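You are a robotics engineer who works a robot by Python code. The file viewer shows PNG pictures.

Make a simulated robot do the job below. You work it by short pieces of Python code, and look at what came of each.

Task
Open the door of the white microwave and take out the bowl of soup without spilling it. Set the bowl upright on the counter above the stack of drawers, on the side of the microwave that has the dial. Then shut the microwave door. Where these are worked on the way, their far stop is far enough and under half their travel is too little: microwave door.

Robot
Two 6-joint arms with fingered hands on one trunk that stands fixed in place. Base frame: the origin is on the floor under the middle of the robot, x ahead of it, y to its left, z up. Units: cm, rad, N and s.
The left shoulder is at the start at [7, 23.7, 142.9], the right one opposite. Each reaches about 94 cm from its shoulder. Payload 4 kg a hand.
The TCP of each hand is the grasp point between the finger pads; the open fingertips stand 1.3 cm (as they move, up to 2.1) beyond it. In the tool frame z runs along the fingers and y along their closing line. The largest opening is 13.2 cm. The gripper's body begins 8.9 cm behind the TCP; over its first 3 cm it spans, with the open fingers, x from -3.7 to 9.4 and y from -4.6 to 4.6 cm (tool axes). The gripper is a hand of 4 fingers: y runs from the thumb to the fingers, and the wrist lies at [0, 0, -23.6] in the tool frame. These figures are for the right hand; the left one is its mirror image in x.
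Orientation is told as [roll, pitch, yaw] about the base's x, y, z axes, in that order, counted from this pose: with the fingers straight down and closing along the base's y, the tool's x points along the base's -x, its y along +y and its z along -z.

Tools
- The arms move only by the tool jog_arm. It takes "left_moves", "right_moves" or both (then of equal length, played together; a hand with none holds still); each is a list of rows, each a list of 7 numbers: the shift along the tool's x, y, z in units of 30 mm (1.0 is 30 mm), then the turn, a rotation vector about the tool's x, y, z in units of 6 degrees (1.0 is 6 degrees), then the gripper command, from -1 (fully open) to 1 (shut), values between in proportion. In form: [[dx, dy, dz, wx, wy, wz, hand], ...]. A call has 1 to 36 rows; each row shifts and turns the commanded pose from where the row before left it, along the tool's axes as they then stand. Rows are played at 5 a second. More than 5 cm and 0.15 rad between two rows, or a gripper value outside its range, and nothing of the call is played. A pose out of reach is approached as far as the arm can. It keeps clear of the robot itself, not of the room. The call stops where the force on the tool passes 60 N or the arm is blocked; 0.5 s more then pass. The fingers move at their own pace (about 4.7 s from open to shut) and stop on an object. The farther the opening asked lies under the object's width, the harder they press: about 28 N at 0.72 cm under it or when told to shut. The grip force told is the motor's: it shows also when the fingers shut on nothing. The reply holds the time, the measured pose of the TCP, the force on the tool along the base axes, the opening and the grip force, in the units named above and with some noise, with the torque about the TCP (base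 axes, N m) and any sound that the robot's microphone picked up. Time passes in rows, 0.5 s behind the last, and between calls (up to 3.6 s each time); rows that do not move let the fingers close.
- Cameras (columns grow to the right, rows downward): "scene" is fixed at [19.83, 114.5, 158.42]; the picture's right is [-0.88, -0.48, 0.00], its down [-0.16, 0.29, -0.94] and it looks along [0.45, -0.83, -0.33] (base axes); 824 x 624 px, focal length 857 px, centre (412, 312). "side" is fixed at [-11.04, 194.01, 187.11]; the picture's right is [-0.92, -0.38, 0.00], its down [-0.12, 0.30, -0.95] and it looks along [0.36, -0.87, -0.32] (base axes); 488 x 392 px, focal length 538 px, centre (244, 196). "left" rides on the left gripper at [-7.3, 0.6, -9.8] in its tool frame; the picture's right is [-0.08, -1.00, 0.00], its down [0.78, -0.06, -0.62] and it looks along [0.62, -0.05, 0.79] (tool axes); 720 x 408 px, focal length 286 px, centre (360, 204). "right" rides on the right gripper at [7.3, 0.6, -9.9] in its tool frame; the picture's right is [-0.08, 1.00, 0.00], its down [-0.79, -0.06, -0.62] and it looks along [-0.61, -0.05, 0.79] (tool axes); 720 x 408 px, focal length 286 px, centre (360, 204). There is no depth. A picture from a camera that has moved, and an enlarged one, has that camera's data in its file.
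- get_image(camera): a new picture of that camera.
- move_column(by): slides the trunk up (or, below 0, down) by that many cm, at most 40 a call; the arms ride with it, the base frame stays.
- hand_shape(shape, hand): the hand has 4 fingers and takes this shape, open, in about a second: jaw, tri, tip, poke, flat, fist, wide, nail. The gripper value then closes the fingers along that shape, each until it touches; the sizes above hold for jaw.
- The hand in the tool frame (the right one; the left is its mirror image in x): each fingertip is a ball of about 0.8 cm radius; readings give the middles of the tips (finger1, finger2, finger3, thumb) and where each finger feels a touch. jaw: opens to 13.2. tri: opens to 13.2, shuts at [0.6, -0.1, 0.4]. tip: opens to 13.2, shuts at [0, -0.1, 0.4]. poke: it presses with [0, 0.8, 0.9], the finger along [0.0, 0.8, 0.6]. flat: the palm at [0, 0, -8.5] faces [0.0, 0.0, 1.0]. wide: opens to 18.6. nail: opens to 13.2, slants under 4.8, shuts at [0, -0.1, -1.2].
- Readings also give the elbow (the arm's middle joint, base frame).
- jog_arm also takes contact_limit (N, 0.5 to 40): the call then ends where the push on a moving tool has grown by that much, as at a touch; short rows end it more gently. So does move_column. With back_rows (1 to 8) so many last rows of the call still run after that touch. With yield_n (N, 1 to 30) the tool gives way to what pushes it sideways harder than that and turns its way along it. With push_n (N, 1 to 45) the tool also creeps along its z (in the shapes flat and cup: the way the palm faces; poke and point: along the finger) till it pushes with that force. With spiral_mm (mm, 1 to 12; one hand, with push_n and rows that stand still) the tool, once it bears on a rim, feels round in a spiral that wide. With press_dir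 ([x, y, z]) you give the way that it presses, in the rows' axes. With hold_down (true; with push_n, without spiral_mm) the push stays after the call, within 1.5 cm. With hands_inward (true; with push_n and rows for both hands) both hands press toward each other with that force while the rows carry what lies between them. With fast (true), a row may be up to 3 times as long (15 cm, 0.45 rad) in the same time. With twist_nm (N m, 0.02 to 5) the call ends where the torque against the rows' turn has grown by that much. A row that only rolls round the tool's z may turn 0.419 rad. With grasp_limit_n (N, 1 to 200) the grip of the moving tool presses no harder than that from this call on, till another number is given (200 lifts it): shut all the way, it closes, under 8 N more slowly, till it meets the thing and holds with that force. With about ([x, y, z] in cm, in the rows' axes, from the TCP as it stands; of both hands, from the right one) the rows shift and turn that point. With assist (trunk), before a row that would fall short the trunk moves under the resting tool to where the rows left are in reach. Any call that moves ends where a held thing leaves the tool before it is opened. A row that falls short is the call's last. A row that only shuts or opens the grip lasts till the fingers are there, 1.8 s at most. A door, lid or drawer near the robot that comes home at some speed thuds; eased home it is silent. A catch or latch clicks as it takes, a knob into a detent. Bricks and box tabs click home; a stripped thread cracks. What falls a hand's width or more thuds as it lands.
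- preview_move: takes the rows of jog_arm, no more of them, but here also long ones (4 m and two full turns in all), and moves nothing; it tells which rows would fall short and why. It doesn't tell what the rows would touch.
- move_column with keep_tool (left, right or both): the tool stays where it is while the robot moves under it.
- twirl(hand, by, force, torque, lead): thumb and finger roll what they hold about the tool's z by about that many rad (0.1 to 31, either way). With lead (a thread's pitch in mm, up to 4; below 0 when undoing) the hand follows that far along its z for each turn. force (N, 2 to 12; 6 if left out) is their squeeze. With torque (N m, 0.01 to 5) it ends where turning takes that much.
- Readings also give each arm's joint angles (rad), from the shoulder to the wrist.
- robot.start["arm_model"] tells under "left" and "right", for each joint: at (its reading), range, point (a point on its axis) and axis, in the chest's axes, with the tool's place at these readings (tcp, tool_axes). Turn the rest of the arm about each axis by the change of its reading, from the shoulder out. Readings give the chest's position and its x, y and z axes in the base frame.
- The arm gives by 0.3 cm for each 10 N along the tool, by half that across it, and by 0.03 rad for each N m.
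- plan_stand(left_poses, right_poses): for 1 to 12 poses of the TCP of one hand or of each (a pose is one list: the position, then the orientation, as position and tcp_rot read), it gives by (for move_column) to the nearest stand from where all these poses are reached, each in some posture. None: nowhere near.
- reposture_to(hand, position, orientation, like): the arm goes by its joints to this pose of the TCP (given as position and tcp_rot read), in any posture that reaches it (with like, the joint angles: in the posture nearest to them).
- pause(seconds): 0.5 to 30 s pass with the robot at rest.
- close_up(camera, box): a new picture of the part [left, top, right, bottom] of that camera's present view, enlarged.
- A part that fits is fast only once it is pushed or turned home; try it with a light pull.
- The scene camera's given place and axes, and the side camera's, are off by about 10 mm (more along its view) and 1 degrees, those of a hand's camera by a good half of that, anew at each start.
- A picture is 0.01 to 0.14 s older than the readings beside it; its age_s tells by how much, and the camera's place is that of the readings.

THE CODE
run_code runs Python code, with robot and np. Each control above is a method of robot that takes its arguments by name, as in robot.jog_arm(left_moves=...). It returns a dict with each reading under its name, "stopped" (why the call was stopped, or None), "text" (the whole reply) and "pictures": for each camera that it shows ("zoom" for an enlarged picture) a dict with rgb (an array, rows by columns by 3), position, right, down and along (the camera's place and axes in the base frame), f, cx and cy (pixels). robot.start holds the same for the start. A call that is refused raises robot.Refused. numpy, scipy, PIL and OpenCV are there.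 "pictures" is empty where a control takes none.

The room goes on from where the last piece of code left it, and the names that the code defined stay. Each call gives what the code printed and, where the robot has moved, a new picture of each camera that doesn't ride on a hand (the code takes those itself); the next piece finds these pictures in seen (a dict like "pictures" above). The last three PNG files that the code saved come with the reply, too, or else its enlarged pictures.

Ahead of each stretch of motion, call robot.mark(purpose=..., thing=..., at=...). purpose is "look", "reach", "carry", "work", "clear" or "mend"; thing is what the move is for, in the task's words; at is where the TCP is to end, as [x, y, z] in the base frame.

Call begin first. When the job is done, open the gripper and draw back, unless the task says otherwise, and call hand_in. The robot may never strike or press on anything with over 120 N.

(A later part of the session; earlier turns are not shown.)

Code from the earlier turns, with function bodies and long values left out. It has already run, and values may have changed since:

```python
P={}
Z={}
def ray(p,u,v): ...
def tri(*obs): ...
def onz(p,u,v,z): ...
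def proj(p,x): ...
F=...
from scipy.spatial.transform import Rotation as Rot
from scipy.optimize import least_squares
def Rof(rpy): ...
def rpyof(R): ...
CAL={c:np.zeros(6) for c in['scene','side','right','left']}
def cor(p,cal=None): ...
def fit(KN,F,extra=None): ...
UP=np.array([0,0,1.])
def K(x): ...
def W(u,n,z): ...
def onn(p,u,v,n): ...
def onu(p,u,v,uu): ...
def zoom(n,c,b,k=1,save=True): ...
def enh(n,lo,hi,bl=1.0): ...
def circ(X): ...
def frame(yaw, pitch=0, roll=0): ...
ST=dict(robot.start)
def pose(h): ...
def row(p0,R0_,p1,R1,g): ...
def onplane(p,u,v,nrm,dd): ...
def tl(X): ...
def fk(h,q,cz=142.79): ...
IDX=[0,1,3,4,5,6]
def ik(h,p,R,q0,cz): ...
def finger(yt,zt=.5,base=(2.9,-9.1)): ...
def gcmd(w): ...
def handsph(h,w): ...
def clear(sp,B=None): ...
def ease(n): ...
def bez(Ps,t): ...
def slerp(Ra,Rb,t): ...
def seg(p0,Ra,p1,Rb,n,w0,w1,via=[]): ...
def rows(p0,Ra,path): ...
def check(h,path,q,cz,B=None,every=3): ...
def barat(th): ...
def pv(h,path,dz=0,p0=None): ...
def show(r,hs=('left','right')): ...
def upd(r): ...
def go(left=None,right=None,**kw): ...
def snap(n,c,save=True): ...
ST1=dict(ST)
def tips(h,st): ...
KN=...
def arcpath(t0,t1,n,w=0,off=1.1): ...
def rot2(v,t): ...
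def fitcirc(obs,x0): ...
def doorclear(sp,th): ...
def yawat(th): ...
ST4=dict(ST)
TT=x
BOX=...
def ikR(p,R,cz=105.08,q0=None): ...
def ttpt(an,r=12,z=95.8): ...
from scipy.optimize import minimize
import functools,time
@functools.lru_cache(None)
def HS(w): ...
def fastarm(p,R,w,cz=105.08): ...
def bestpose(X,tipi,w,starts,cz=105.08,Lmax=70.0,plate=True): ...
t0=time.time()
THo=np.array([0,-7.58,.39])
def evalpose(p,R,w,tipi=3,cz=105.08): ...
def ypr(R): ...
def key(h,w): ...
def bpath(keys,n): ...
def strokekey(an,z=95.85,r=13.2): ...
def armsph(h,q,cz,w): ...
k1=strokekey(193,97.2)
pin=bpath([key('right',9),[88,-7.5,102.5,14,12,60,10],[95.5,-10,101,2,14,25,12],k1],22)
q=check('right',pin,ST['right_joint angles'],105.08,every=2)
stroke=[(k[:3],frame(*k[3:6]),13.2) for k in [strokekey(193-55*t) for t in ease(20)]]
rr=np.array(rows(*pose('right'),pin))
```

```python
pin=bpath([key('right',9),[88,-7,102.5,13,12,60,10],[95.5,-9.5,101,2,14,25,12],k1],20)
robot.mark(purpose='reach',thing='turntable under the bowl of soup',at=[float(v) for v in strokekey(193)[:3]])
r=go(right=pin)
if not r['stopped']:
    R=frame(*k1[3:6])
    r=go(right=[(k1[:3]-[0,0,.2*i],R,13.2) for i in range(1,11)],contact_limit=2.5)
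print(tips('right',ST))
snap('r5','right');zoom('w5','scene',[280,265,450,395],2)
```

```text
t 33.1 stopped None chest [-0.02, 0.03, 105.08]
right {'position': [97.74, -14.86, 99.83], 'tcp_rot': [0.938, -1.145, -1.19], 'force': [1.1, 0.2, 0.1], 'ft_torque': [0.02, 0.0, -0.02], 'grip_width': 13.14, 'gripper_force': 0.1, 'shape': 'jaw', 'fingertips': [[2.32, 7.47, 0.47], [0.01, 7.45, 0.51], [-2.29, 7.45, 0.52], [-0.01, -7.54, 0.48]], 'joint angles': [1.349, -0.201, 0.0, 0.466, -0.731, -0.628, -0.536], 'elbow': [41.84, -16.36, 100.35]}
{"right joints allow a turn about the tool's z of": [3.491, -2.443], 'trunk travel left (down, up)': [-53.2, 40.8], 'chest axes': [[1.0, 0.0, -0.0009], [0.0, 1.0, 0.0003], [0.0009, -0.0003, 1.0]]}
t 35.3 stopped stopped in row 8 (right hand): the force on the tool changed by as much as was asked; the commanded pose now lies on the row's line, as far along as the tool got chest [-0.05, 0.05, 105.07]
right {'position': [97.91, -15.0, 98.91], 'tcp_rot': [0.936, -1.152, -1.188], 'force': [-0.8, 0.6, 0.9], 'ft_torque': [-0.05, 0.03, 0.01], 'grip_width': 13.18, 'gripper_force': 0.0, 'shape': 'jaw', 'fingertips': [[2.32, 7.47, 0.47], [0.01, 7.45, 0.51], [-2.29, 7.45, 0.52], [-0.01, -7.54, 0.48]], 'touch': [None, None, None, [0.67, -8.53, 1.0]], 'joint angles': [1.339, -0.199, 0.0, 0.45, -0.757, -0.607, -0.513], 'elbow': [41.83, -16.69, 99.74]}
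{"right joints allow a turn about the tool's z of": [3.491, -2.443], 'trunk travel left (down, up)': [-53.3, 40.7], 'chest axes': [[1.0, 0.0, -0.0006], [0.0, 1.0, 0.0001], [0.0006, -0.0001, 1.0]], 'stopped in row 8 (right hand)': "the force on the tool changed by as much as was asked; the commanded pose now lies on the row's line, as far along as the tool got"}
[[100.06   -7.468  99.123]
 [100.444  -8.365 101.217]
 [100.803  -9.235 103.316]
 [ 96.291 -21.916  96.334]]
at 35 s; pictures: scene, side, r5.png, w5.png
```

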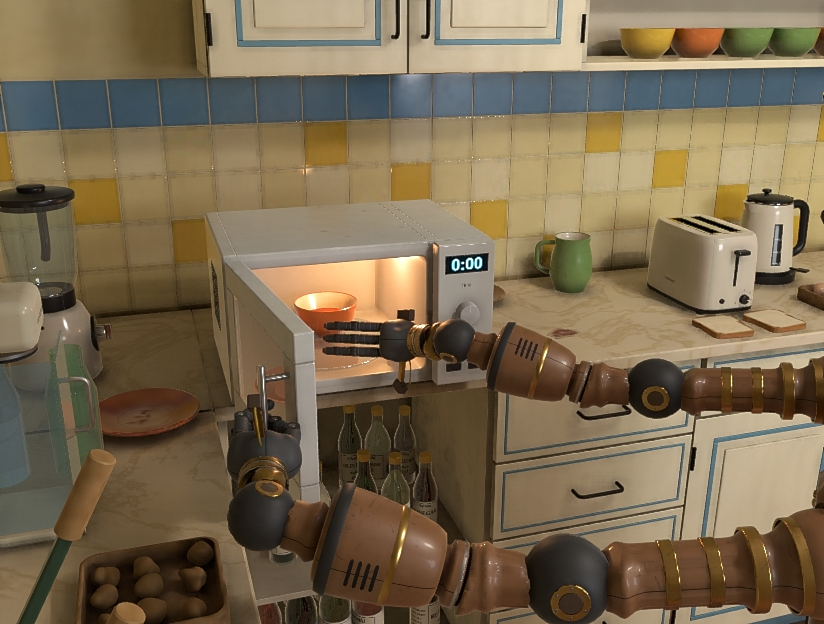

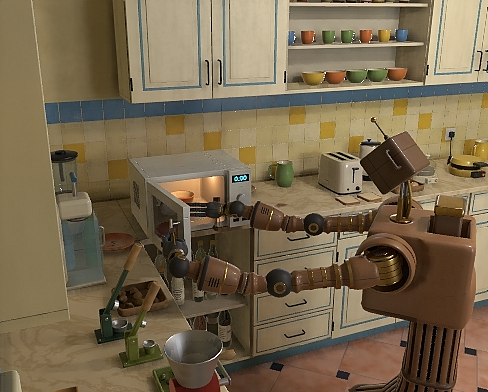

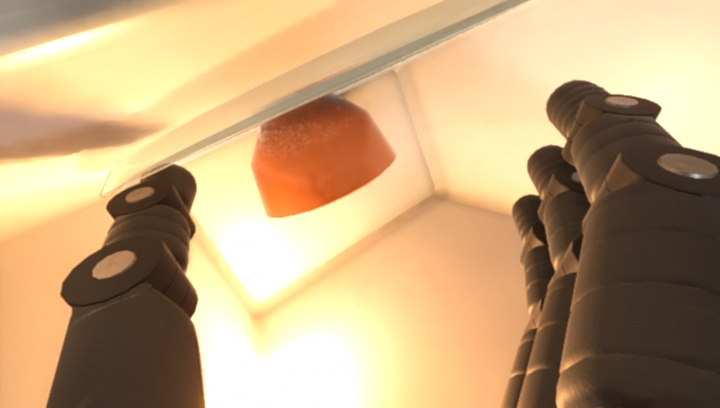

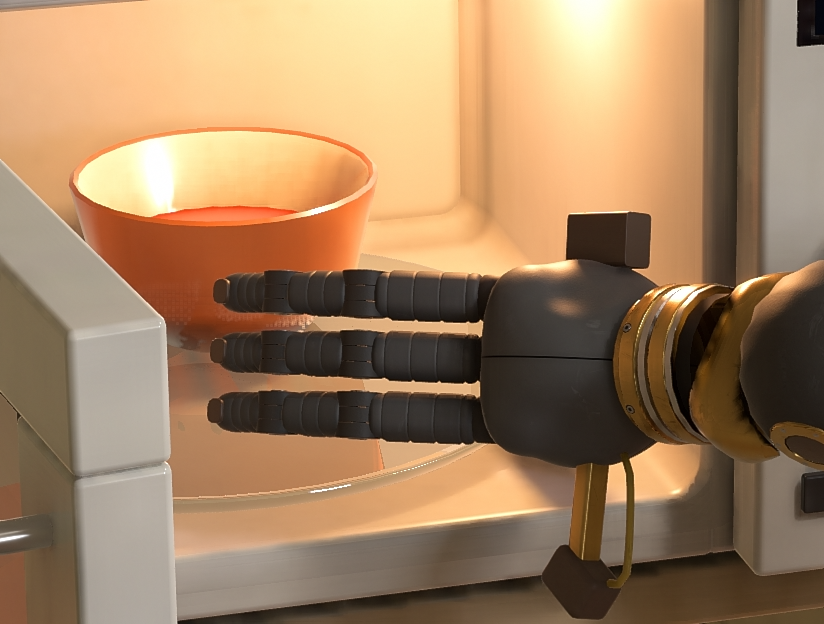

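```python
def strokepath(a0,a1,n,z): return [(k[:3],frame(*k[3:6]),13.2) for k in [strokekey(a0+(a1-a0)*t,z) for t in ease(n)]]
path=strokepath(193,175,9,96.28)
path=[(pose('right')[0]-[0,0,.05],pose('right')[1],13.2)]*2+path
dn=[float(v) for v in pose('right')[1].T@[0,0,-1]]
robot.mark(purpose='work',thing='turntable under the bowl of soup',at=[float(v) for v in path[-1][0]])
r=go(right=path,push_n=4,press_dir=dn)
print(tips('right',ST))
snap('r6','right');zoom('w6','scene',[280,265,450,395],2)
```

```text
t 38.0 stopped None chest [-0.08, 0.04, 105.08]
right {'position': [95.8, -10.68, 98.78], 'tcp_rot': [0.943, -1.153, -0.985], 'force': [-0.6, 0.0, 4.0], 'ft_torque': [-0.28, 0.02, -0.08], 'grip_width': 13.06, 'gripper_force': 0.0, 'shape': 'jaw', 'fingertips': [[2.32, 7.47, 0.47], [0.01, 7.45, 0.51], [-2.29, 7.45, 0.52], [0.07, -7.65, 0.31]], 'touch': [None, None, None, [0.62, -8.47, 0.98]], 'joint angles': [1.171, -0.211, 0.0, 0.785, -0.347, -0.651, -0.981], 'elbow': [40.61, -16.31, 94.11]}
{"right joints allow a turn about the tool's z of": [4.014, -1.92], 'trunk travel left (down, up)': [-53.3, 40.7], 'chest axes': [[1.0, 0.0, -0.0002], [0.0, 1.0, 0.0002], [0.0002, -0.0002, 1.0]]}
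[[ 96.337  -2.865  99.001]
 [ 96.893  -3.665 101.096]
 [ 97.418  -4.443 103.196]
 [ 95.47  -17.856  96.13 ]]
at 38 s; pictures: scene, side, r6.png, w6.png
```

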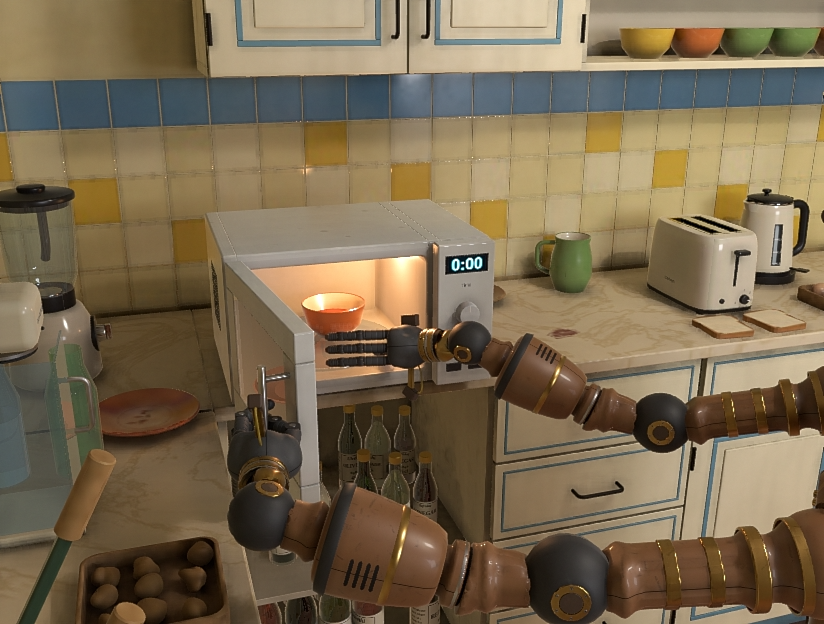

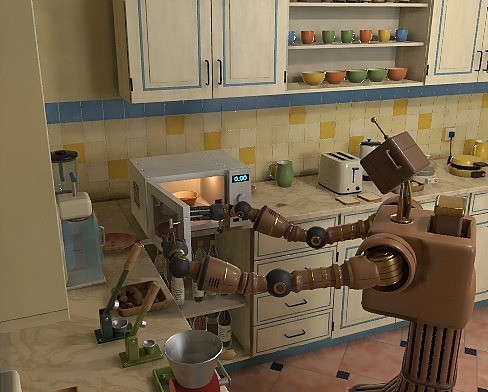

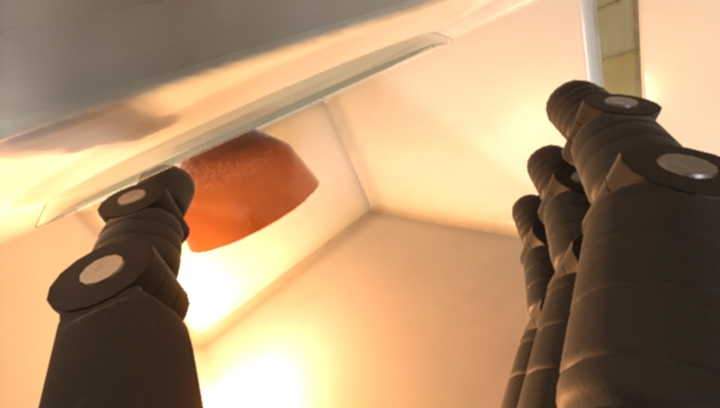

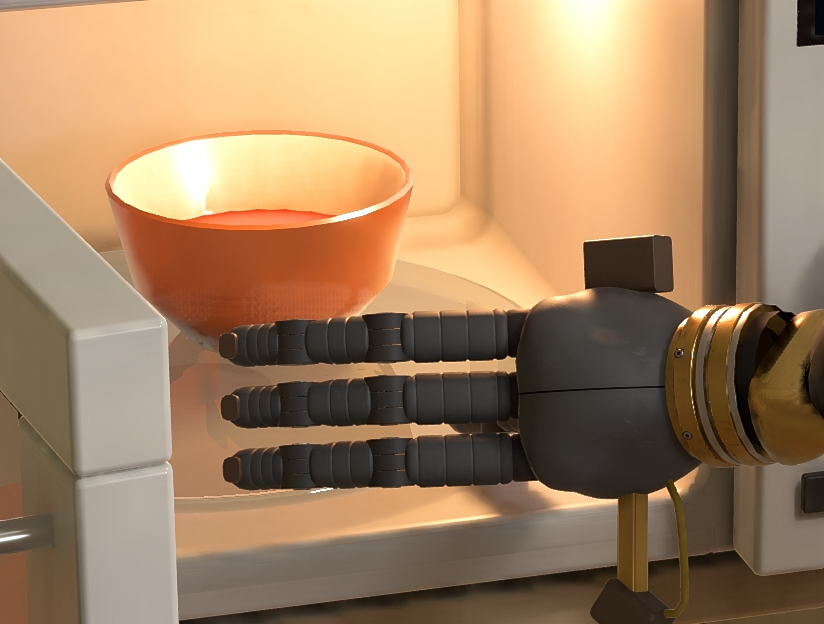

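```python
path=strokepath(175,138,14,96.2)
robot.mark(purpose='work',thing='turntable under the bowl of soup',at=[float(v) for v in path[-1][0]])
r=go(right=path,push_n=3,press_dir=dn)
print(tips('right',ST))
snap('r7','right');zoom('w7','scene',[280,265,450,395],2)
```

```text
t 41.0 stopped None chest [-0.07, 0.04, 105.08]
right {'position': [96.42, -3.63, 98.96], 'tcp_rot': [0.967, -1.149, -0.587], 'force': [1.2, -1.2, 3.0], 'ft_torque': [-0.19, -0.12, 0.04], 'grip_width': 13.17, 'gripper_force': 0.0, 'shape': 'jaw', 'fingertips': [[2.32, 7.47, 0.47], [0.01, 7.45, 0.51], [-2.29, 7.45, 0.52], [0.01, -7.46, 0.4]], 'touch': [None, None, None, [0.64, -8.45, 1.03]], 'joint angles': [1.304, -0.161, 0.0, 0.522, 0.475, -0.564, -1.733], 'elbow': [41.95, -17.55, 98.81]}
{"right joints allow a turn about the tool's z of": [4.712, -1.222], 'trunk travel left (down, up)': [-53.3, 40.7], 'chest axes': [[1.0, 0.0, -0.0004], [0.0, 1.0, 0.0002], [0.0004, -0.0002, 1.0]]}
[[ 93.724   3.722  99.252]
 [ 94.553   3.196 101.343]
 [ 95.346   2.679 103.439]
 [ 99.09  -10.098  96.344]]
at 41 s; pictures: scene, side, r7.png, w7.png
```

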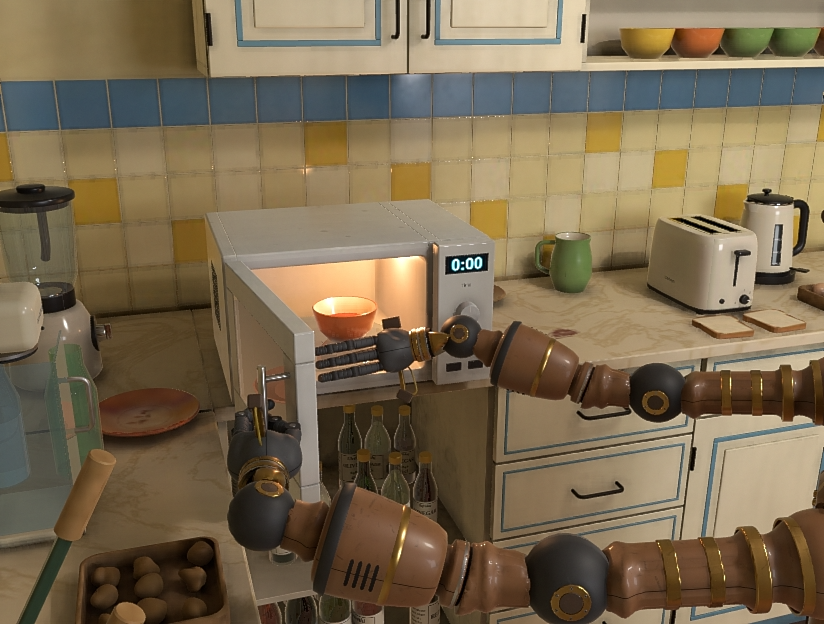

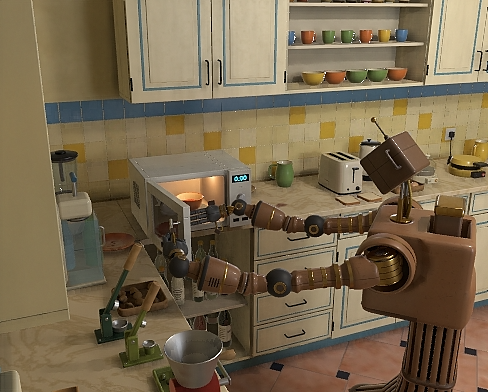

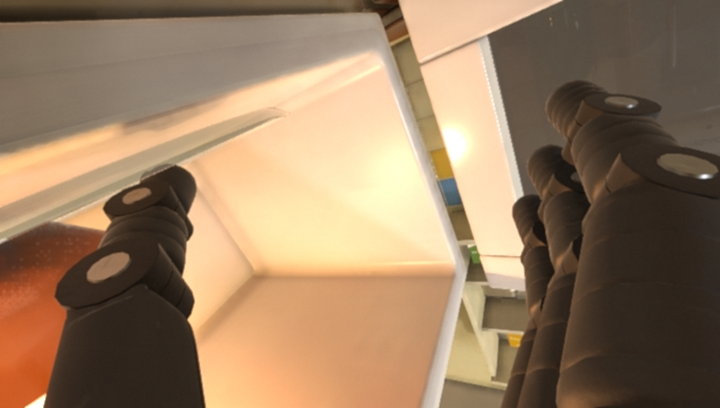

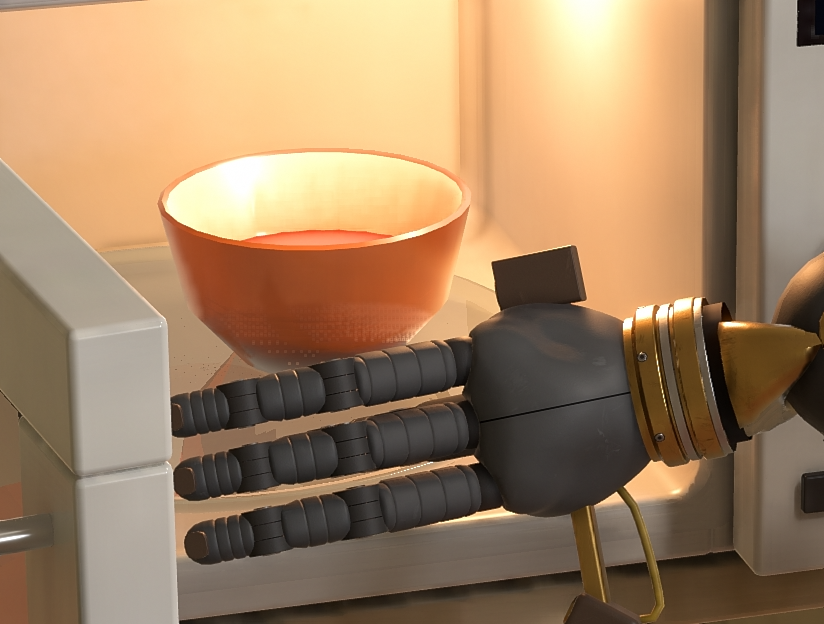

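```python
def rimc(p,ext,z):
    # ext: left,right,top,bottom of the rim ellipse
    def res(x):
        t=np.linspace(0,2*np.pi,720);C=np.c_[x[0]+x[2]*np.cos(t),x[1]+x[2]*np.sin(t),np.full_like(t,z)]
        Q=C-p['position'];w=Q@p['along'];u=p['cx']+p['f']*(Q@p['right'])/w;v=p['cy']+p['f']*(Q@p['down'])/w
        return np.array([u.min(),u.max(),v.min(),v.max()])-ext
    s=least_squares(res,[106,-20,6.5]);return s.x
for z in(101.6,102,102.3,102.6):
    cs=[rimc(cor(Z[n]),e,z) for n,e in[('w5',(69,378,127,226)),('w6',(105,414,130,229)),('w7',(159,472,148,250))]]
    print(z,[(c.round(2),np.linalg.norm(c[:2]-TT[:2]).round(2),np.degrees(np.arctan2(*(c[:2]-TT[:2])[::-1])).round(1)) for c in cs])
for n,w__,e,uvs in[('r5','w5',(69,378,127,226),[(270,216),(300,212),(340,197),(375,178),(396,156)]),('r6','w6',(105,414,130,229),[(195,251),(230,245),(270,225),(300,204),(319,183)])]:
    l,r_,t,b=e
    x,f_=fitcirc([(cor(Z[w__]),[(l,(t+b)/2+5),(r_,(t+b)/2-5),((l+r_)/2+10,t),((l+r_)/2-10,b)]),(cor(Z[n]),uvs)],[110,-24,102,6.5]);print(x,f_.round(1))
```

```text
101.6 [(array([111.59, -25.23,   6.63]), np.float64(6.84), np.float64(-67.1)), (array([110.  , -25.61,   6.62]), np.float64(6.76), np.float64(-80.8)), (array([106.51, -24.52,   6.62]), np.float64(6.08), np.float64(-113.4))]
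102 [(array([110.92, -24.23,   6.58]), np.float64(5.66), np.float64(-69.3)), (array([109.35, -24.61,   6.57]), np.float64(5.68), np.float64(-85.7)), (array([105.88, -23.52,   6.58]), np.float64(5.5), np.float64(-123.6))]
102.3 [(array([110.43, -23.48,   6.55]), np.float64(4.78), np.float64(-71.7)), (array([108.86, -23.85,   6.54]), np.float64(4.91), np.float64(-90.8)), (array([105.41, -22.77,   6.54]), np.float64(5.2), np.float64(-132.5))]
102.6 [(array([109.93, -22.72,   6.51]), np.float64(3.91), np.float64(-75.1)), (array([108.37, -23.09,   6.5 ]), np.float64(4.19), np.float64(-97.6)), (array([104.94, -22.02,   6.5 ]), np.float64(5.04), np.float64(-142.3))]
[111.073 -24.388 101.899   6.589] [-1.   0.8  1.5  0.   2.2  1.8  0.8 -0.8 -2.1]
[109.347 -24.559 102.001   6.56 ] [-0.5  0.7  1.   0.4  2.5 -0.1 -0.2  0.3 -0.8]
at 41 s; pictures: none, as the robot has not moved
```

```python
ret=[]
p,R=pose('right');ret.append((p+[0,0,.6],R,13.2))
for t in ease(9):
    k=strokekey(138+55*t,97.4,13.2+.4*np.sin(np.pi*t));ret.append((k[:3],frame(*k[3:6]),13.2))
for z in(96.9,96.55):
    k=strokekey(193,z);ret.append((k[:3],frame(*k[3:6]),13.2))
t=pv('right',ret);print(t)
assert t.startswith('every')
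robot.mark(purpose='reach',thing='turntable under the bowl of soup',at=[float(v) for v in ret[-1][0]])
r=go(right=ret)
if not r['stopped']:
    k=strokekey(193,96.3);path=[(k[:3],frame(*k[3:6]),13.2)]*3+strokepath(193,138,18,96.28)
    robot.mark(purpose='work',thing='turntable under the bowl of soup',at=[float(v) for v in path[-1][0]])
    r=go(right=path,push_n=3,press_dir=dn)
print(tips('right',ST))
snap('r8','right');zoom('w8','scene',[280,265,450,395],2)
```

```text
every row is in reach
t 43.7 stopped None chest [-0.03, 0.04, 105.08]
right {'position': [97.71, -14.9, 98.85], 'tcp_rot': [0.935, -1.143, -1.185], 'force': [-0.8, 0.0, -0.6], 'ft_torque': [-0.01, -0.02, -0.03], 'grip_width': 13.17, 'gripper_force': 0.1, 'shape': 'jaw', 'fingertips': [[2.32, 7.47, 0.47], [0.01, 7.45, 0.51], [-2.29, 7.45, 0.52], [0.0, -7.59, 0.36]], 'joint angles': [1.34, -0.201, 0.0, 0.454, -0.744, -0.614, -0.518], 'elbow': [41.81, -16.41, 100.02]}
{"right joints allow a turn about the tool's z of": [3.491, -2.443], 'trunk travel left (down, up)': [-53.3, 40.7], 'chest axes': [[1.0, 0.0, -0.0008], [0.0, 1.0, 0.0002], [0.0008, -0.0002, 1.0]]}
t 48.4 stopped None chest [-0.08, 0.05, 105.08]
right {'position': [96.53, -3.53, 98.72], 'tcp_rot': [0.941, -1.157, -0.57], 'force': [1.2, 1.0, 3.2], 'ft_torque': [-0.24, -0.14, 0.03], 'grip_width': 13.17, 'gripper_force': 0.0, 'shape': 'jaw', 'fingertips': [[2.32, 7.47, 0.47], [0.01, 7.45, 0.51], [-2.29, 7.45, 0.52], [-0.05, -7.47, 0.43]], 'touch': [None, None, None, [0.49, -8.41, 1.12]], 'joint angles': [1.309, -0.166, 0.0, 0.508, 0.452, -0.553, -1.724], 'elbow': [42.38, -18.02, 99.31]}
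{"right joints allow a turn about the tool's z of": [4.712, -1.222], 'trunk travel left (down, up)': [-53.3, 40.7], 'chest axes': [[1.0, 0.0, -0.0003], [0.0, 1.0, 0.0001], [0.0003, -0.0001, 1.0]]}
[[ 93.884   3.843  98.912]
 [ 94.707   3.34  101.011]
 [ 95.495   2.845 103.114]
 [ 99.209 -10.06   96.237]]
at 48 s; pictures: scene, side, r8.png, w8.png
```

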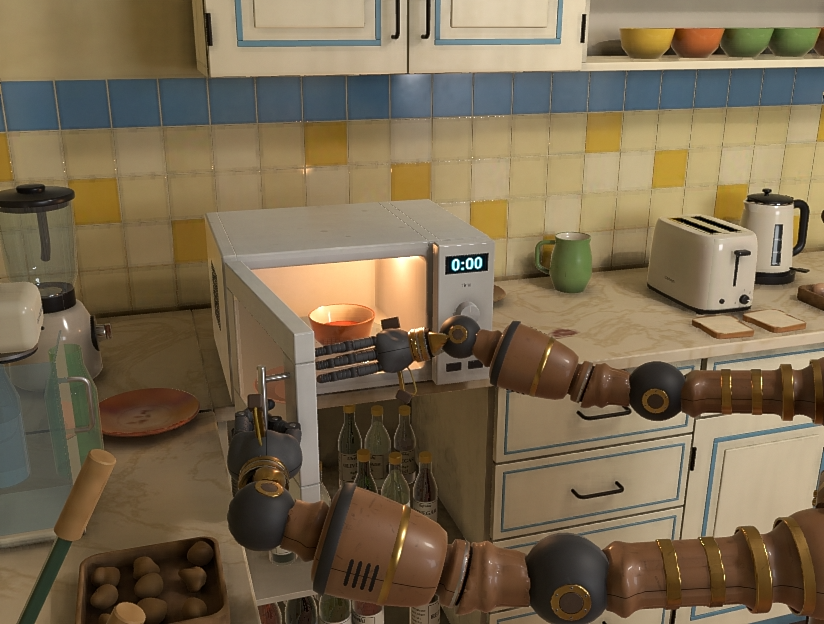

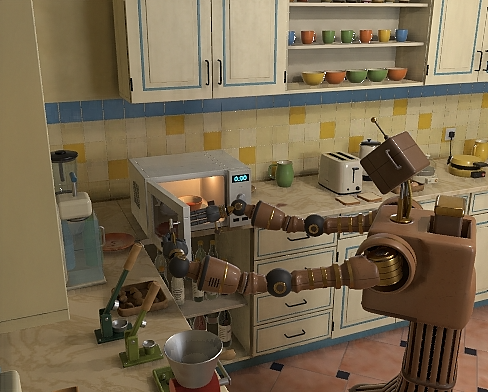

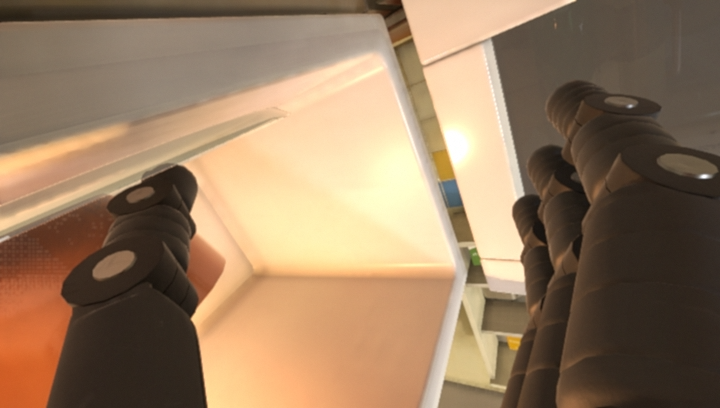

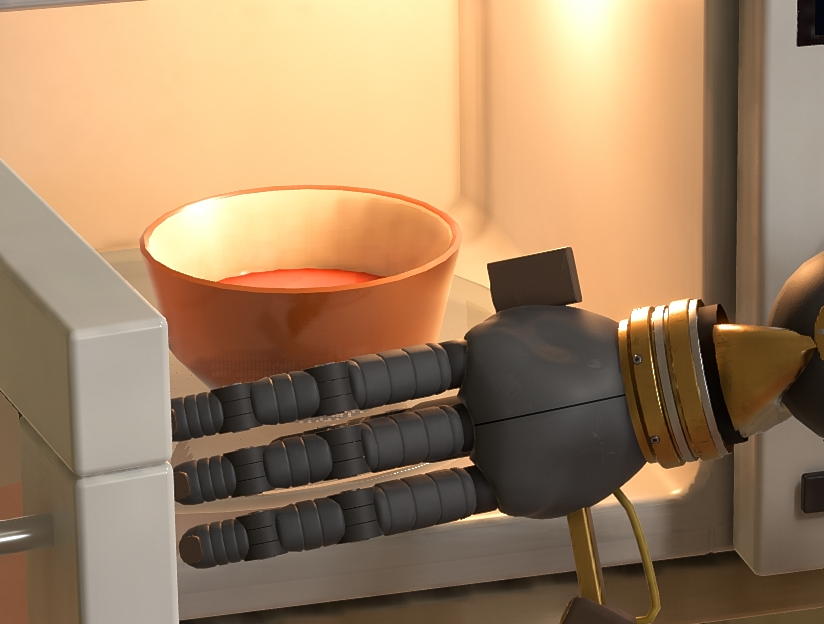

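```python
BW=rimc(cor(Z['w8']),(139,461,184,293),102);print(BW,np.degrees(np.arctan2(*(BW[:2]-TT[:2])[::-1])))
LC=cor(P['left'])
for w,fu,tu in[(13.2,[(84,186),(125,125)],[(560,274),(548,208)]),(5.47,[(113,180),(207,125)],[(559,272),(474,203)]),(-.8,[(208,172),(298,128)],[(485,250),(400,196)])]:
    print(w,[tl(onplane(LC,*uv,[1,0,0],69.88+3.35)) for uv in fu],[tl(onplane(LC,*uv,[1,0,0],69.88+1.15)) for uv in tu],finger(w/2+.8)[1:3].round(2).tolist())
p4=np.array(ST4['right_position']);R4=Rof(ST4['right_tcp_rot'])
def t4(uv,x): X=onplane(cor(Z['w']),*uv,R4[:,0],R4[:,0]@p4+x);return (R4.T@(X-p4)).round(2)
print([t4(uv,3.35) for uv in[(683,314),(615,321)]],t4((579,335),2.3),[t4(uv,1.15) for uv in[(729,525),(662,522)]],t4((626,512),0),finger(5.27).round(2).tolist())
# bowl profile from scene silhouettes
for n,c,uvs in[('w7',[105.88,-23.52],[(159,205),(188,309),(241,358),(472,196),(449,297),(414,340)])]:
    p=cor(Z[n]);db=np.r_[c,0]-p['position'];db[2]=0;db/=np.linalg.norm(db)
    for uv in uvs:
        X=onplane(p,*uv,db,db@np.r_[c,0]);print(np.linalg.norm(X[:2]-c).round(2),X[2].round(2))
p=cor(Z['r5']);c=np.array([110.92,-24.23]);db=np.r_[c,0]-p['position'];db[2]=0;D=np.linalg.norm(db);db/=D
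for uv in[(396,156),(366,112),(335,93),(270,216),(251,163),(262,126)]:
    o,d=ray(p,*uv);t=((c-o[:2])@d[:2])/(d[:2]@d[:2]);X=o+t*d;print('r5',np.linalg.norm(X[:2]-c).round(2),X[2].round(2))
for z in(98.2,98.5,98.8): print('soup',z,np.linalg.norm(onz(cor(Z['w8']),310,269,z)[:2]-BW[:2]))
```

```text
[103.8   -18.951   6.585] -179.85888100604743
13.2 [array([-3.35,  5.29, -5.38]), array([-3.35,  6.21, -2.64])] [array([-1.15, -5.48, -5.17]), array([-1.15, -6.74, -2.27])] [[5.93, -4.93], [7.02, -1.82]]
5.47 [array([-3.35,  4.92, -5.13]), array([-3.35,  4.24, -2.29])] [array([-1.15, -5.49, -5.1 ]), array([-1.15, -4.12, -2.23])] [[5.51, -4.66], [4.9, -1.42]]
-0.8 [array([-3.35,  3.28, -4.64]), array([-3.35,  1.77, -2.06])] [array([-1.15, -3.71, -4.42]), array([-1.15, -1.57, -2.07])] [[3.65, -4.01], [2.15, -1.06]]
[array([ 3.35,  6.04, -5.04]), array([ 3.35,  6.07, -1.66])] [2.3  5.22 0.47] [array([ 1.15, -6.06, -5.13]), array([ 1.15, -5.55, -1.76])] [ 0.   -5.28  0.24] [[2.9, -9.1], [6.02, -5.0], [6.09, -1.7], [5.27, 0.5]]
6.57 101.81
5.52 97.12
3.35 94.84
6.57 101.87
5.54 97.36
4.02 95.44
r5 6.6 102.14
r5 5.55 97.6
r5 3.73 95.17
r5 6.22 102.17
r5 5.35 97.43
r5 3.08 95.15
soup 98.2 6.6072230773927565
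soup 98.5 5.768127925190143
soup 98.8 4.934258515140516
at 48 s; pictures: none, as the robot has not moved
```

```python
CAL0={k:v.copy() for k,v in CAL.items()}
def discs(h,st,pic,fu,tu,sg=2.5):
    s=1 if h=='right' else -1;T=np.array(st[h+'_fingertips']);R=Rof(st[h+'_tcp_rot']);p=np.array(st[h+'_position']);o=[]
    if pic['cam']==h:  # take the tool pose from the picture's own camera data
        M=np.stack([pic['right'],pic['down'],pic['along']],1);R=M@MC[h].T;p=pic['position']-R@PC[h]
    f1=finger(T[:3,1].mean());th=finger(-T[3,1],.4)
    for uv,q,x in zip(fu,f1[1:3],(3.4,3.3)): o.append((pic,*uv,p+R@[s*x,q[0],q[1]],sg))
    for uv,q,x in zip(tu,th[1:3],(1.2,1.1)): o.append((pic,*uv,p+R@[s*x,-q[0],q[1]],sg))
    return o
MC={};PC={}
for h,lst in[('right',[(robot.start,P['right']),(ST1,Z['r1']),(ST4,Z['r4']),(ST,Z['r8'])]),('left',[(robot.start,P['left']),(ST1,Z['l1']),(ST4,Z['l4'])])]:
    Ms=[Rof(st[h+'_tcp_rot']).T@np.stack([p['right'],p['down'],p['along']],1) for st,p in lst];Ps=[Rof(st[h+'_tcp_rot']).T@(p['position']-st[h+'_position']) for st,p in lst]
    MC[h]=Rot.from_matrix(Ms).mean().as_matrix();PC[h]=np.mean(Ps,0);print(h,np.round(Ps,2).tolist(),MC[h].T.round(3).tolist())
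KN2=KN[:16]+KN[24:]
KN2+=discs('right',robot.start,P['right'],[(684,164),(620,102)],[(108,267),(137,195)],5)+discs('right',ST1,Z['r1'],[(647,158),(524,102)],[(109,266),(220,190)],5)+discs('right',ST4,Z['r4'],[(695,167),(578,103)],[(83,276),(179,194)],5)
KN2+=discs('left',robot.start,P['left'],[(84,186),(125,125)],[(560,274),(548,208)],5)+discs('left',ST1,Z['l1'],[(113,180),(207,125)],[(559,272),(474,203)],5)
KN2+=discs('right',ST4,Z['w'],[(683,314),(615,321)],[(729,525),(662,522)],2)
pts,s=fit(KN2,F)
print(CAL);print(s.fun[:24+2*len(KN2)].round(1));print(np.abs(s.fun[24+2*len(KN2):]).max())
for k in pts: print(k,K(pts[k]))
x,f_=fitcirc([(cor(Z['z']),[(106,167),(135,131),(200,107),(310,97),(420,109),(470,130),(489,156),(462,187),(400,210),(310,220),(200,215),(130,193)]),(cor(Z['x']),[(489,61),(497,110),(496,200),(488,290),(470,353),(461,300),(463,210),(473,120)]),(cor(Z['r5']),[(270,216),(300,212),(340,197),(375,178),(396,156)])],[108,-20,103,6]);print('rim',x,f_.round(1))
print(rimc(cor(Z['w8']),(139,461,184,293),x[2]))
```

```text
right [[7.23, 0.57, -9.62], [7.19, 0.55, -9.84], [7.34, 0.57, -9.92], [7.33, 0.42, -9.85]] [[-0.077, 0.997, 0.001], [-0.785, -0.06, -0.616], [-0.614, -0.048, 0.788]]
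left [[-7.25, 0.27, -9.85], [-7.46, 0.33, -9.77], [-7.63, 0.43, -9.84]] [[-0.077, -0.997, 0.0], [0.785, -0.061, -0.616], [0.614, -0.047, 0.788]]
{'scene': array([ 0.701,  1.157, -1.778,  0.001,  0.022,  0.004]), 'side': array([-0.089, -0.43 , -0.759, -0.004,  0.007,  0.002]), 'right': array([ 0.173,  0.518,  1.068,  0.006, -0.004, -0.015]), 'left': array([ 0.032,  0.219, -0.08 , -0.007,  0.004,  0.002])}
[ 0.9  1.4 -1.3  0.   1.5  0.3 -0.1 -0.5 -0.5 -0.3  0.5  0.1  0.4  1.2  1.4  0.7 -0.5 -1.8  0.1  0.5 -0.1 -0.8  0.4  0.2  0.3  0.6  0.5  0.9 -0.5
  0.3  0.   0.3 -0.2  1.1 -0.3  0.  -0.1 -0.1  2.8 -0.5 -0.3 -0.6 -0.3 -0.7 -0.4 -1.1  0.1  0.1 -0.3 -0.6 -0.1 -0.4  0.3 -0.6  0.3 -0.4 -0.3  0.8
  1.3 -0.1  0.4 -0.3  0.6 -0.9  0.2 -0.1  0.1  0.4 -2.4  1.3 -0.2  1.  -0.2 -0.3  0.6  0.4  2.1 -0.4 -3.2 -0.  -0.  -0.4  0.4  0.4  1.4 -0.  -2.6
  0.5 -0.2 -0.3  0.   0.2  1.   0.4 -0.2  0.6  0.  -0.4 -0.5  0.1 -2.3 -0.8  2.4 -0.5 -0.4 -0.   0.5 -0.9 -0.4  0.3  1.4  5.2]
1.613724886565663
start [ 37.85 -70.76  94.89]
stop [ 42.31 -70.67  94.91]
cornerBR [ 34.63 -71.24  91.46]
handle_bot [ 48.53 -67.02  96.11]
standoff_base [ 48.55 -70.81  98.02]
door_BR [ 45.95 -71.13  91.56]
dial [ 40.09 -68.72 105.77]
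time [ 40.16 -70.82 110.94]
stain [  8.14 -92.27  90.24]
dispBR [ 35.98 -70.9  113.36]
rim [110.863 -23.991 101.943   6.613] [-1.7 -0.4  2.3  1.4  0.4 -1.4  0.2  1.1  2.4  0.6  0.7 -1.   2.3  1.4  3.2  3.9 -1.1 -1.   0.6  0.2  1.4  3.   2.8  2.   1.6]
[103.73  -18.775   6.585]
at 48 s; pictures: none, as the robot has not moved
```

```python
BC=np.array([103.75,-18.85])
PROF=np.array([[0,95.4],[3.3,95.4],[5.37,97.5],[6.4,101.8]])
def bowld(sp,c):
    Q=np.c_[np.linalg.norm(sp[:,:2]-c,axis=1),sp[:,2]];d=np.full(len(sp),1e9)
    for a_,b_ in zip(PROF,PROF[1:]):
        t=np.clip((Q-a_)@(b_-a_)/((b_-a_)@(b_-a_)),0,1);d=np.minimum(d,np.linalg.norm(Q-a_-t[:,None]*(b_-a_),axis=1))
    return d-.2-sp[:,3]
WS=np.arange(0,14.1,.5);HT=np.array([handsph('right',w) for w in WS])
SHAPE='jaw'
def HS(w):
    w=np.clip(w,0,13.9);i=int(w/.5);t=w/.5-i;H=HT[i]*(1-t)+HT[i+1]*t
    if SHAPE=='tip':
        for f in(0,2):
            ls=np.cumsum(np.repeat([5.15,3.3,2.35],3)/3);H[9*f:9*f+9,1]=2.9+ls*.685;H[9*f:9*f+9,2]=-9.1+ls*.728
    return H
def hookeval(k,c,cz=105.08):
    sp,L=fastarm(k[:3],frame(*k[3:6]),k[6],cz);cl=clear(sp,BOX);rr=np.linalg.norm(sp[:,:2]-[109,-19.1],axis=1)
    pl=np.hypot(np.maximum(rr-14.9,0),np.maximum(sp[:,2]-np.where(rr>13.5,95.6,95.25),0))-sp[:,3]
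    return sp,L,cl,pl.min(),bowld(sp,c)
def hookopt(c,zt,roll=None,cz=105.08,Lmax=70.1,x0=None):
    def con(x):
        sp,L,cl,pl,bd=hookeval(x[:7],c,cz);tip=sp[17]
        return np.r_[bd[:36]-x[7],pl-.15,np.array(list(cl.values()))-.7,Lmax-L,zt-tip[2],5.3-np.linalg.norm(tip[:2]-c),tip[2]-100]
    x0=np.array([98.3,-17.6,99.5,-11,20,roll or 90,2.5,0]) if x0 is None else x0
    b=[(None,None)]*8;b[6]=(0,13)
    if roll: b[5]=(roll,roll)
    s=minimize(lambda x:-x[7],x0,constraints=dict(type='ineq',fun=con),bounds=b,method='SLSQP',options=dict(maxiter=300))
    return s.x,con(s.x).min()
for SHAPE in('jaw','tip'):
    for zt in(101.7,101.2):
        for roll in(90,70,110,130):
            print(SHAPE,zt,*hookopt(BC,zt,roll))
```

```text
jaw 101.7 [  98.886  -15.351  100.659  -10.994    5.079   90.       0.654 2971.088] -2971.9298941275147
jaw 101.7 [   98.809   -15.687   101.232   -11.82      4.216    70.        0.    -2413.028] -0.24507473911081945
jaw 101.7 [ 194787.091  588088.736 -403348.6   3463243.574 2921104.456     110.          1.723  174536.615] -739228.2553246752
jaw 101.7 [ 98.32  -16.475 100.116 -14.089   2.061 130.      2.585  -0.783] -5.446937567654686e-08
jaw 101.2 [    98.945    -14.372     98.486    -13.292     25.961     90.         0.215 604179.114] -604180.1937297963
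jaw 101.2 [ 98.784 -15.986 100.644 -12.334   4.628  70.      0.      2.239] -3.2241674554187387
jaw 101.2 [   98.943   -15.029    99.928    -9.689     7.876   110.        1.35  56955.988] -56956.800582345815
jaw 101.2 [ 98.318 -16.362  99.899 -13.546   2.786 130.      1.865  -0.798] -3.358352484994498e-10
tip 101.7 [  108.684    -2.395    95.215 -6625.59  25547.576    90.        0.215    10.514] -56.375024290426865
tip 101.7 [   98.846   -15.809   101.772   -12.651     4.919    70.        0.    83852.247] -83853.00008329647
tip 101.7 [ 98.924 -14.99  100.215  -9.456   7.155 110.      1.723  46.517] -46.99047515268758
tip 101.7 [ 99.113 -14.304  99.699  -3.484  12.859 130.      4.057   0.422] -4.629711725101515e-09
tip 101.2 [ 70.134 -52.313  74.939 167.665  25.272  90.      1.559   8.708] -42.75141546499003
tip 101.2 [ 98.765 -15.958 100.492 -12.168   4.772  70.      0.      9.934] -10.982638226673663
tip 101.2 [ 98.905 -15.157 100.151  -9.444   8.693 110.      1.104 301.951] -302.6321651287346
tip 101.2 [ 98.937 -14.199  99.455  -3.     14.906 130.      3.462   0.005] -6.228732729596231e-08
at 48 s; pictures: none, as the robot has not moved
```

```python
TC=np.array([109.03,-19.15])
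def bowlat(an,r=5.28): return TC+r*np.array([np.cos(np.radians(an)),np.sin(np.radians(an))])
def hookopt(c,zt,roll,cz=105.08,Lmax=70.1,env=.6):
    def tok(x):
        R=frame(x[3]*3,x[4]*3,roll);return np.r_[np.r_[c,0]+x[:3]-R@HS(x[5])[17,:3],x[3]*3,x[4]*3,roll,x[5]]
    def con(x):
        sp,L,cl,pl,bd=hookeval(tok(x),c,cz)
        return np.r_[bd[:36],pl,np.array(list(cl.values()))-env+.3,Lmax-L+.3,5.4-np.linalg.norm(x[:2]),np.linalg.norm(sp[35,:2]-c)-5.5]-x[6]
    best=None
    for x0 in([-4.8,1,zt,-2,6,2.5,-1],[-3.5,3.3,zt,0,4,3.5,-1]):
        s=minimize(lambda x:-x[6],x0,constraints=dict(type='ineq',fun=con),bounds=[(-6,0),(-5,6),(100.5,zt),(-8,8),(0,14),(0,10),(-5,2)],method='SLSQP',options=dict(maxiter=200))
        m=con(s.x).min()+s.x[6]
        if best is None or m>best[0]: best=(m,tok(s.x),s.x[:3])
    return best
for SHAPE in('jaw','tip'):
  for an in(177,165,155,145):
    for roll in(90,110,130,150):
        m,k,t=hookopt(bowlat(an),101.5,roll);print(SHAPE,an,round(m,2),k.round(1),t.round(1))
```

```text
jaw 177 -0.26 [ 99.2 -14.7  99.7  -6.9  15.1  90.    2.4] [ -3.6   4.  101.5]
jaw 177 -0.13 [100.  -13.9 100.1  -1.2   8.6 110.    1.7] [ -3.1   4.4 101.5]
jaw 177 -0.21 [100.  -13.8 100.8   3.3  12.4 130.    0.7] [ -3.1   4.4 101.5]
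jaw 177 -0.67 [ 99.8 -14.1  99.7  -1.    0.7 150.    5.5] [ -3.5   1.7 101.5]
jaw 165 -0.3 [ 98.2 -16.2  99.6 -14.9  16.8  90.    2.7] [ -4.7   1.3 101.5]
jaw 165 -0.12 [ 98.9 -14.7  99.6  -6.5  16.4 110.    2.9] [ -4.    2.2 101.5]
jaw 165 -0.22 [ 99.9 -13.1 100.6   5.1  12.6 130.    1. ] [ -3.2   3.9 101.5]
jaw 165 -0.67 [100.  -13.   99.7  -1.    0.7 150.    5.5] [ -3.5   1.7 101.5]
jaw 155 -0.25 [ 98.4 -15.7  99.6 -11.7  17.9  90.    2.7] [ -4.7   1.  101.5]
jaw 155 -0.12 [ 99.1 -14.1  99.6  -3.7  16.4 110.    2.9] [ -4.1   2.  101.5]
jaw 155 -0.3 [100.1 -12.4 100.7   6.9  11.  130.    0.9] [ -3.4   3.8 101.5]
jaw 155 -0.67 [100.3 -12.2  99.7  -0.8   0.7 150.    5.5] [ -3.5   1.7 101.5]
jaw 145 -0.29 [ 98.8 -15.2  99.6  -9.2  16.9  90.    2.7] [ -4.8   0.8 101.5]
jaw 145 -0.15 [100.1 -11.9 100.    8.2   6.2 110.    1.8] [ -3.9   3.7 101.5]
jaw 145 -0.47 [ 99.2 -12.2 100.5   8.2  19.4 130.    1.5] [ -4.5   3.1 101.5]
jaw 145 -0.67 [100.5 -11.9  99.8   2.4   0.  150.    5.1] [ -3.6   1.4 101.5]
tip 177 -0.15 [ 98.4 -15.7  99.7 -11.7  16.5  90.    2.5] [ -4.3   3.  101.5]
tip 177 0.05 [ 98.7 -15.2  99.8  -9.1  14.6 110.    2.5] [ -4.2   2.8 101.5]
tip 177 0.29 [ 99.1 -14.3  99.7  -3.   13.9 130.    3.6] [ -3.8   2.8 101.5]
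tip 177 0.19 [ 99.1 -13.8 100.3   1.9  16.6 150.    4. ] [ -3.7   2.7 101.5]
tip 165 -0.06 [ 98.3 -15.2  99.7 -10.3  18.3  90.    2.5] [ -4.6   2.4 101.5]
tip 165 0.12 [ 98.6 -14.6  99.8  -6.8  16.8 110.    2.6] [ -4.4   2.3 101.5]
tip 165 0.35 [ 99.2 -13.5  99.7   0.3  13.3 130.    3.5] [ -3.8   2.7 101.5]
tip 165 0.21 [ 99.1 -13.2 100.4   4.   16.4 150.    3.5] [ -3.9   2.5 101.5]
tip 155 -0.06 [ 98.3 -15.1  99.7  -9.7  18.3  90.    2.5] [ -4.8   1.7 101.5]
tip 155 0.11 [ 98.8 -13.9  99.8  -3.9  16.4 110.    2.6] [ -4.4   2.3 101.5]
tip 155 0.33 [ 99.3 -12.9  99.7   3.   12.5 130.    3.5] [ -3.9   2.4 101.5]
tip 155 0.16 [ 99.3 -12.9 100.5   5.1  14.9 150.    3. ] [ -4.    2.1 101.5]
tip 145 -0.1 [ 98.7 -14.4  99.7  -6.4  17.5  90.    2.5] [ -4.9   1.6 101.5]
tip 145 0.06 [ 99.2 -13.2  99.8  -0.6  15.  110.    2.5] [ -4.5   2.2 101.5]
tip 145 0.24 [ 99.4 -12.6  99.9   5.1  12.1 130.    3. ] [ -4.3   2.1 101.5]
tip 145 0.04 [ 99.7 -12.7 100.6   5.8  11.7 150.    2.5] [ -4.1   1.8 101.5]
at 48 s; pictures: none, as the robot has not moved
```

```python
SHAPE='tip'
for zt in(101.5,101.2,100.9):
    for roll in(125,135,145):
        m,k,t=hookopt(BC,zt,roll,Lmax=70.05);print(zt,round(m,2),k.round(2),t.round(2))
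robot.mark(purpose='reach',thing='bowl of soup',at=[99.1,-14.2,99.7])
r=upd(robot.hand_shape(shape='tip',hand='right'));show(r,['right'])
print(HS(13.2)[[8,17,26,35]])
```

```text
101.5 0.23 [ 99.06 -14.86  99.76  -6.13  11.68 125.     2.98] [ -3.96   2.59 101.5 ]
101.5 0.3 [ 99.25 -13.89  99.62  -0.13  12.83 135.     4.16] [ -3.56   2.92 101.5 ]
101.5 0.26 [ 99.13 -13.95 100.08   0.99  15.06 145.     4.  ] [ -3.68   2.62 101.5 ]
101.2 0.12 [ 99.03 -14.55  99.5   -4.37  14.69 125.     3.  ] [ -3.87   2.91 101.2 ]
101.2 0.18 [ 99.19 -13.98  99.4   -0.04  14.79 135.     4.03] [ -3.57   2.87 101.2 ]
101.2 0.1 [ 98.98 -14.1   99.96   1.03  17.68 145.     3.5 ] [ -3.81   2.67 101.2 ]
100.9 0.0 [ 99.4  -14.58  99.36  -3.97  12.41 125.     2.51] [ -3.58   3.03 100.9 ]
100.9 0.04 [ 99.02 -14.17  99.33  -0.25  17.58 135.     3.5 ] [ -3.72   2.87 100.9 ]
100.9 -0.08 [ 98.82 -14.26  99.83   1.14  20.22 145.     3.  ] [ -3.97   2.72 100.9 ]
t 49.3 stopped None chest [-0.07, 0.04, 105.08]
right {'position': [96.52, -3.52, 98.71], 'tcp_rot': [0.941, -1.159, -0.569], 'force': [0.4, 1.2, 4.0], 'ft_torque': [-0.27, -0.11, 0.02], 'grip_width': 13.17, 'gripper_force': 0.0, 'shape': 'tip', 'fingertips': [[2.26, 10.04, -0.99], [0.01, 7.45, 0.51], [-2.28, 10.01, -0.98], [-0.05, -7.47, 0.43]], 'touch': [None, None, None, [0.63, -8.41, 1.15]], 'joint angles': [1.309, -0.166, 0.0, 0.511, 0.454, -0.555, -1.726], 'elbow': [42.01, -17.71, 98.82]}
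{'trunk travel left (down, up)': [-53.3, 40.7], 'chest axes': [[1.0, 0.0, -0.0003], [0.0, 1.0, 0.0002], [0.0003, -0.0002, 1.0]]}
[[-2.3   10.298 -1.238  0.85 ]
 [ 0.     7.4    0.5    0.85 ]
 [ 2.3   10.298 -1.238  0.85 ]
 [ 0.    -7.4    0.5    0.85 ]]
at 49 s; pictures: scene, side
```

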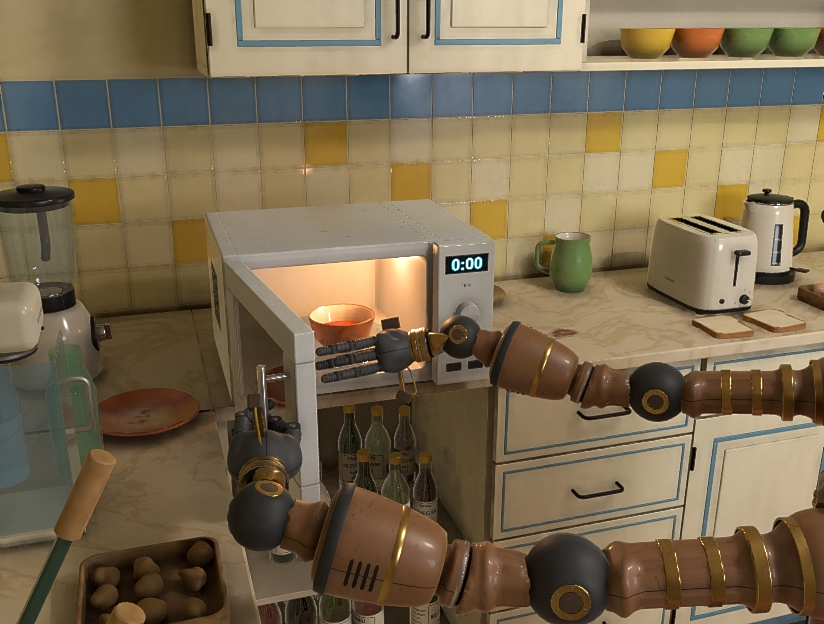

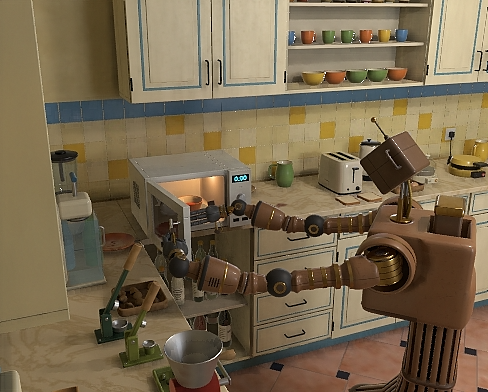

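```python
def chk(path,c,q=None,every=2,cz=105.08):
    q=np.array(ST['right_joint angles']) if q is None else q
    for i,(p,R,w) in enumerate(path):
        k=np.r_[p,ypr(R),w];sp,L,cl,pl,bd=hookeval(k,c,cz);q,e=ik('right',p,R,q,cz);n=min(cl,key=cl.get)
        if i%every==0 or i==len(path)-1: print(i,k.round(1),'L %.2f'%L,n,'%.1f'%cl[n],'plate %.1f'%pl,'bowl %.2f'%bd.min(),bd.argmin(),q[IDX].round(2),'' if e<.05 else 'ERR')
    return q
kh=np.array([99.2,-13.95,99.5,0,14,135,4.1])
kp=kh.copy();kp[:3]+=1.6*frame(*kh[3:6])[:,1]+[-.8,.9,.9];kp[6]=7.3;kp[3]=-1
k0=key('right',13.2)
path=bpath([k0,k0+[-.3,0,4.5,0,0,0,-1.5],[94,-7,105,14,14,70,8],[96,-12,103,3,14,135,7.3],kp],24)
chk(path,BC)
rr=np.array(rows(*pose('right'),path));print(np.linalg.norm(rr[:,3:6],axis=1).max()*np.radians(6),np.abs(np.diff([w for _,_,w in path])).max())
print(pv('right',path+[(kh[:3],frame(*kh[3:6]),4.1)]))
```

```text
0 [96.5 -3.5 98.8 23.7 13.6 19.4 13.2] L 69.50 floor 1.3 plate 0.1 bowl 3.73 35 [ 1.31 -0.16  0.51  0.46 -0.55 -1.74] 
2 [96.4 -3.6 99.5 23.6 13.6 20.  12.9] L 69.41 floor 2.0 plate 0.5 bowl 3.72 35 [ 1.31 -0.16  0.52  0.45 -0.57 -1.71] 
4 [ 96.3  -3.8 100.5  23.   13.7  23.   12.4] L 69.16 floor 2.8 plate 1.3 bowl 3.81 35 [ 1.31 -0.17  0.56  0.41 -0.59 -1.61] 
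6 [ 96.   -4.3 101.7  21.5  13.7  30.9  11.6] L 68.68 dial 3.3 plate 1.8 bowl 4.18 35 [ 1.29 -0.17  0.63  0.34 -0.63 -1.4 ] 
8 [ 95.7  -5.3 102.7  18.9  13.8  44.8  10.6] L 68.06 floor 3.5 plate 2.1 bowl 4.91 35 [ 1.27 -0.17  0.7   0.24 -0.67 -1.07] 
10 [ 95.5  -6.8 103.3  15.3  13.9  63.8   9.5] L 67.50 panel 3.0 plate 2.4 bowl 5.81 35 [ 1.25 -0.17  0.76  0.14 -0.7  -0.64] 
12 [ 95.6  -8.5 103.5  11.3  13.9  85.3   8.6] L 67.24 panel 1.4 plate 2.8 bowl 6.33 35 [ 1.24 -0.17  0.78  0.03 -0.71 -0.16] 
14 [ 96.  -10.3 103.2   7.2  14.  105.6   7.9] L 67.38 panel 0.5 plate 2.8 bowl 5.53 17 [ 1.25 -0.17  0.77 -0.07 -0.69  0.28] 
16 [ 96.8 -11.8 102.7   3.8  14.  121.2   7.5] L 67.90 panel 0.2 plate 2.6 bowl 3.61 17 [ 1.27 -0.16  0.72 -0.16 -0.66  0.65] 
18 [ 97.5 -13.  102.2   1.3  14.  130.5   7.4] L 68.58 panel 0.4 plate 2.3 bowl 2.60 17 [ 1.3  -0.16  0.64 -0.23 -0.62  0.89] 
20 [ 98.2 -13.8 101.8  -0.2  14.  134.3   7.3] L 69.21 panel 0.6 plate 2.0 bowl 2.33 17 [ 1.33 -0.15  0.55 -0.29 -0.58  1.02] 
22 [ 98.6 -14.1 101.5  -0.9  14.  135.    7.3] L 69.59 right 0.6 plate 1.6 bowl 2.39 17 [ 1.36 -0.15  0.49 -0.32 -0.55  1.07] 
23 [ 98.7 -14.2 101.5  -1.   14.  135.    7.3] L 69.64 right 0.6 plate 1.5 bowl 2.40 17 [ 1.36 -0.15  0.48 -0.32 -0.54  1.07] 
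0.20095396197106555 0.5315334860300585
every row is in reach
at 49 s; pictures: scene, side
```

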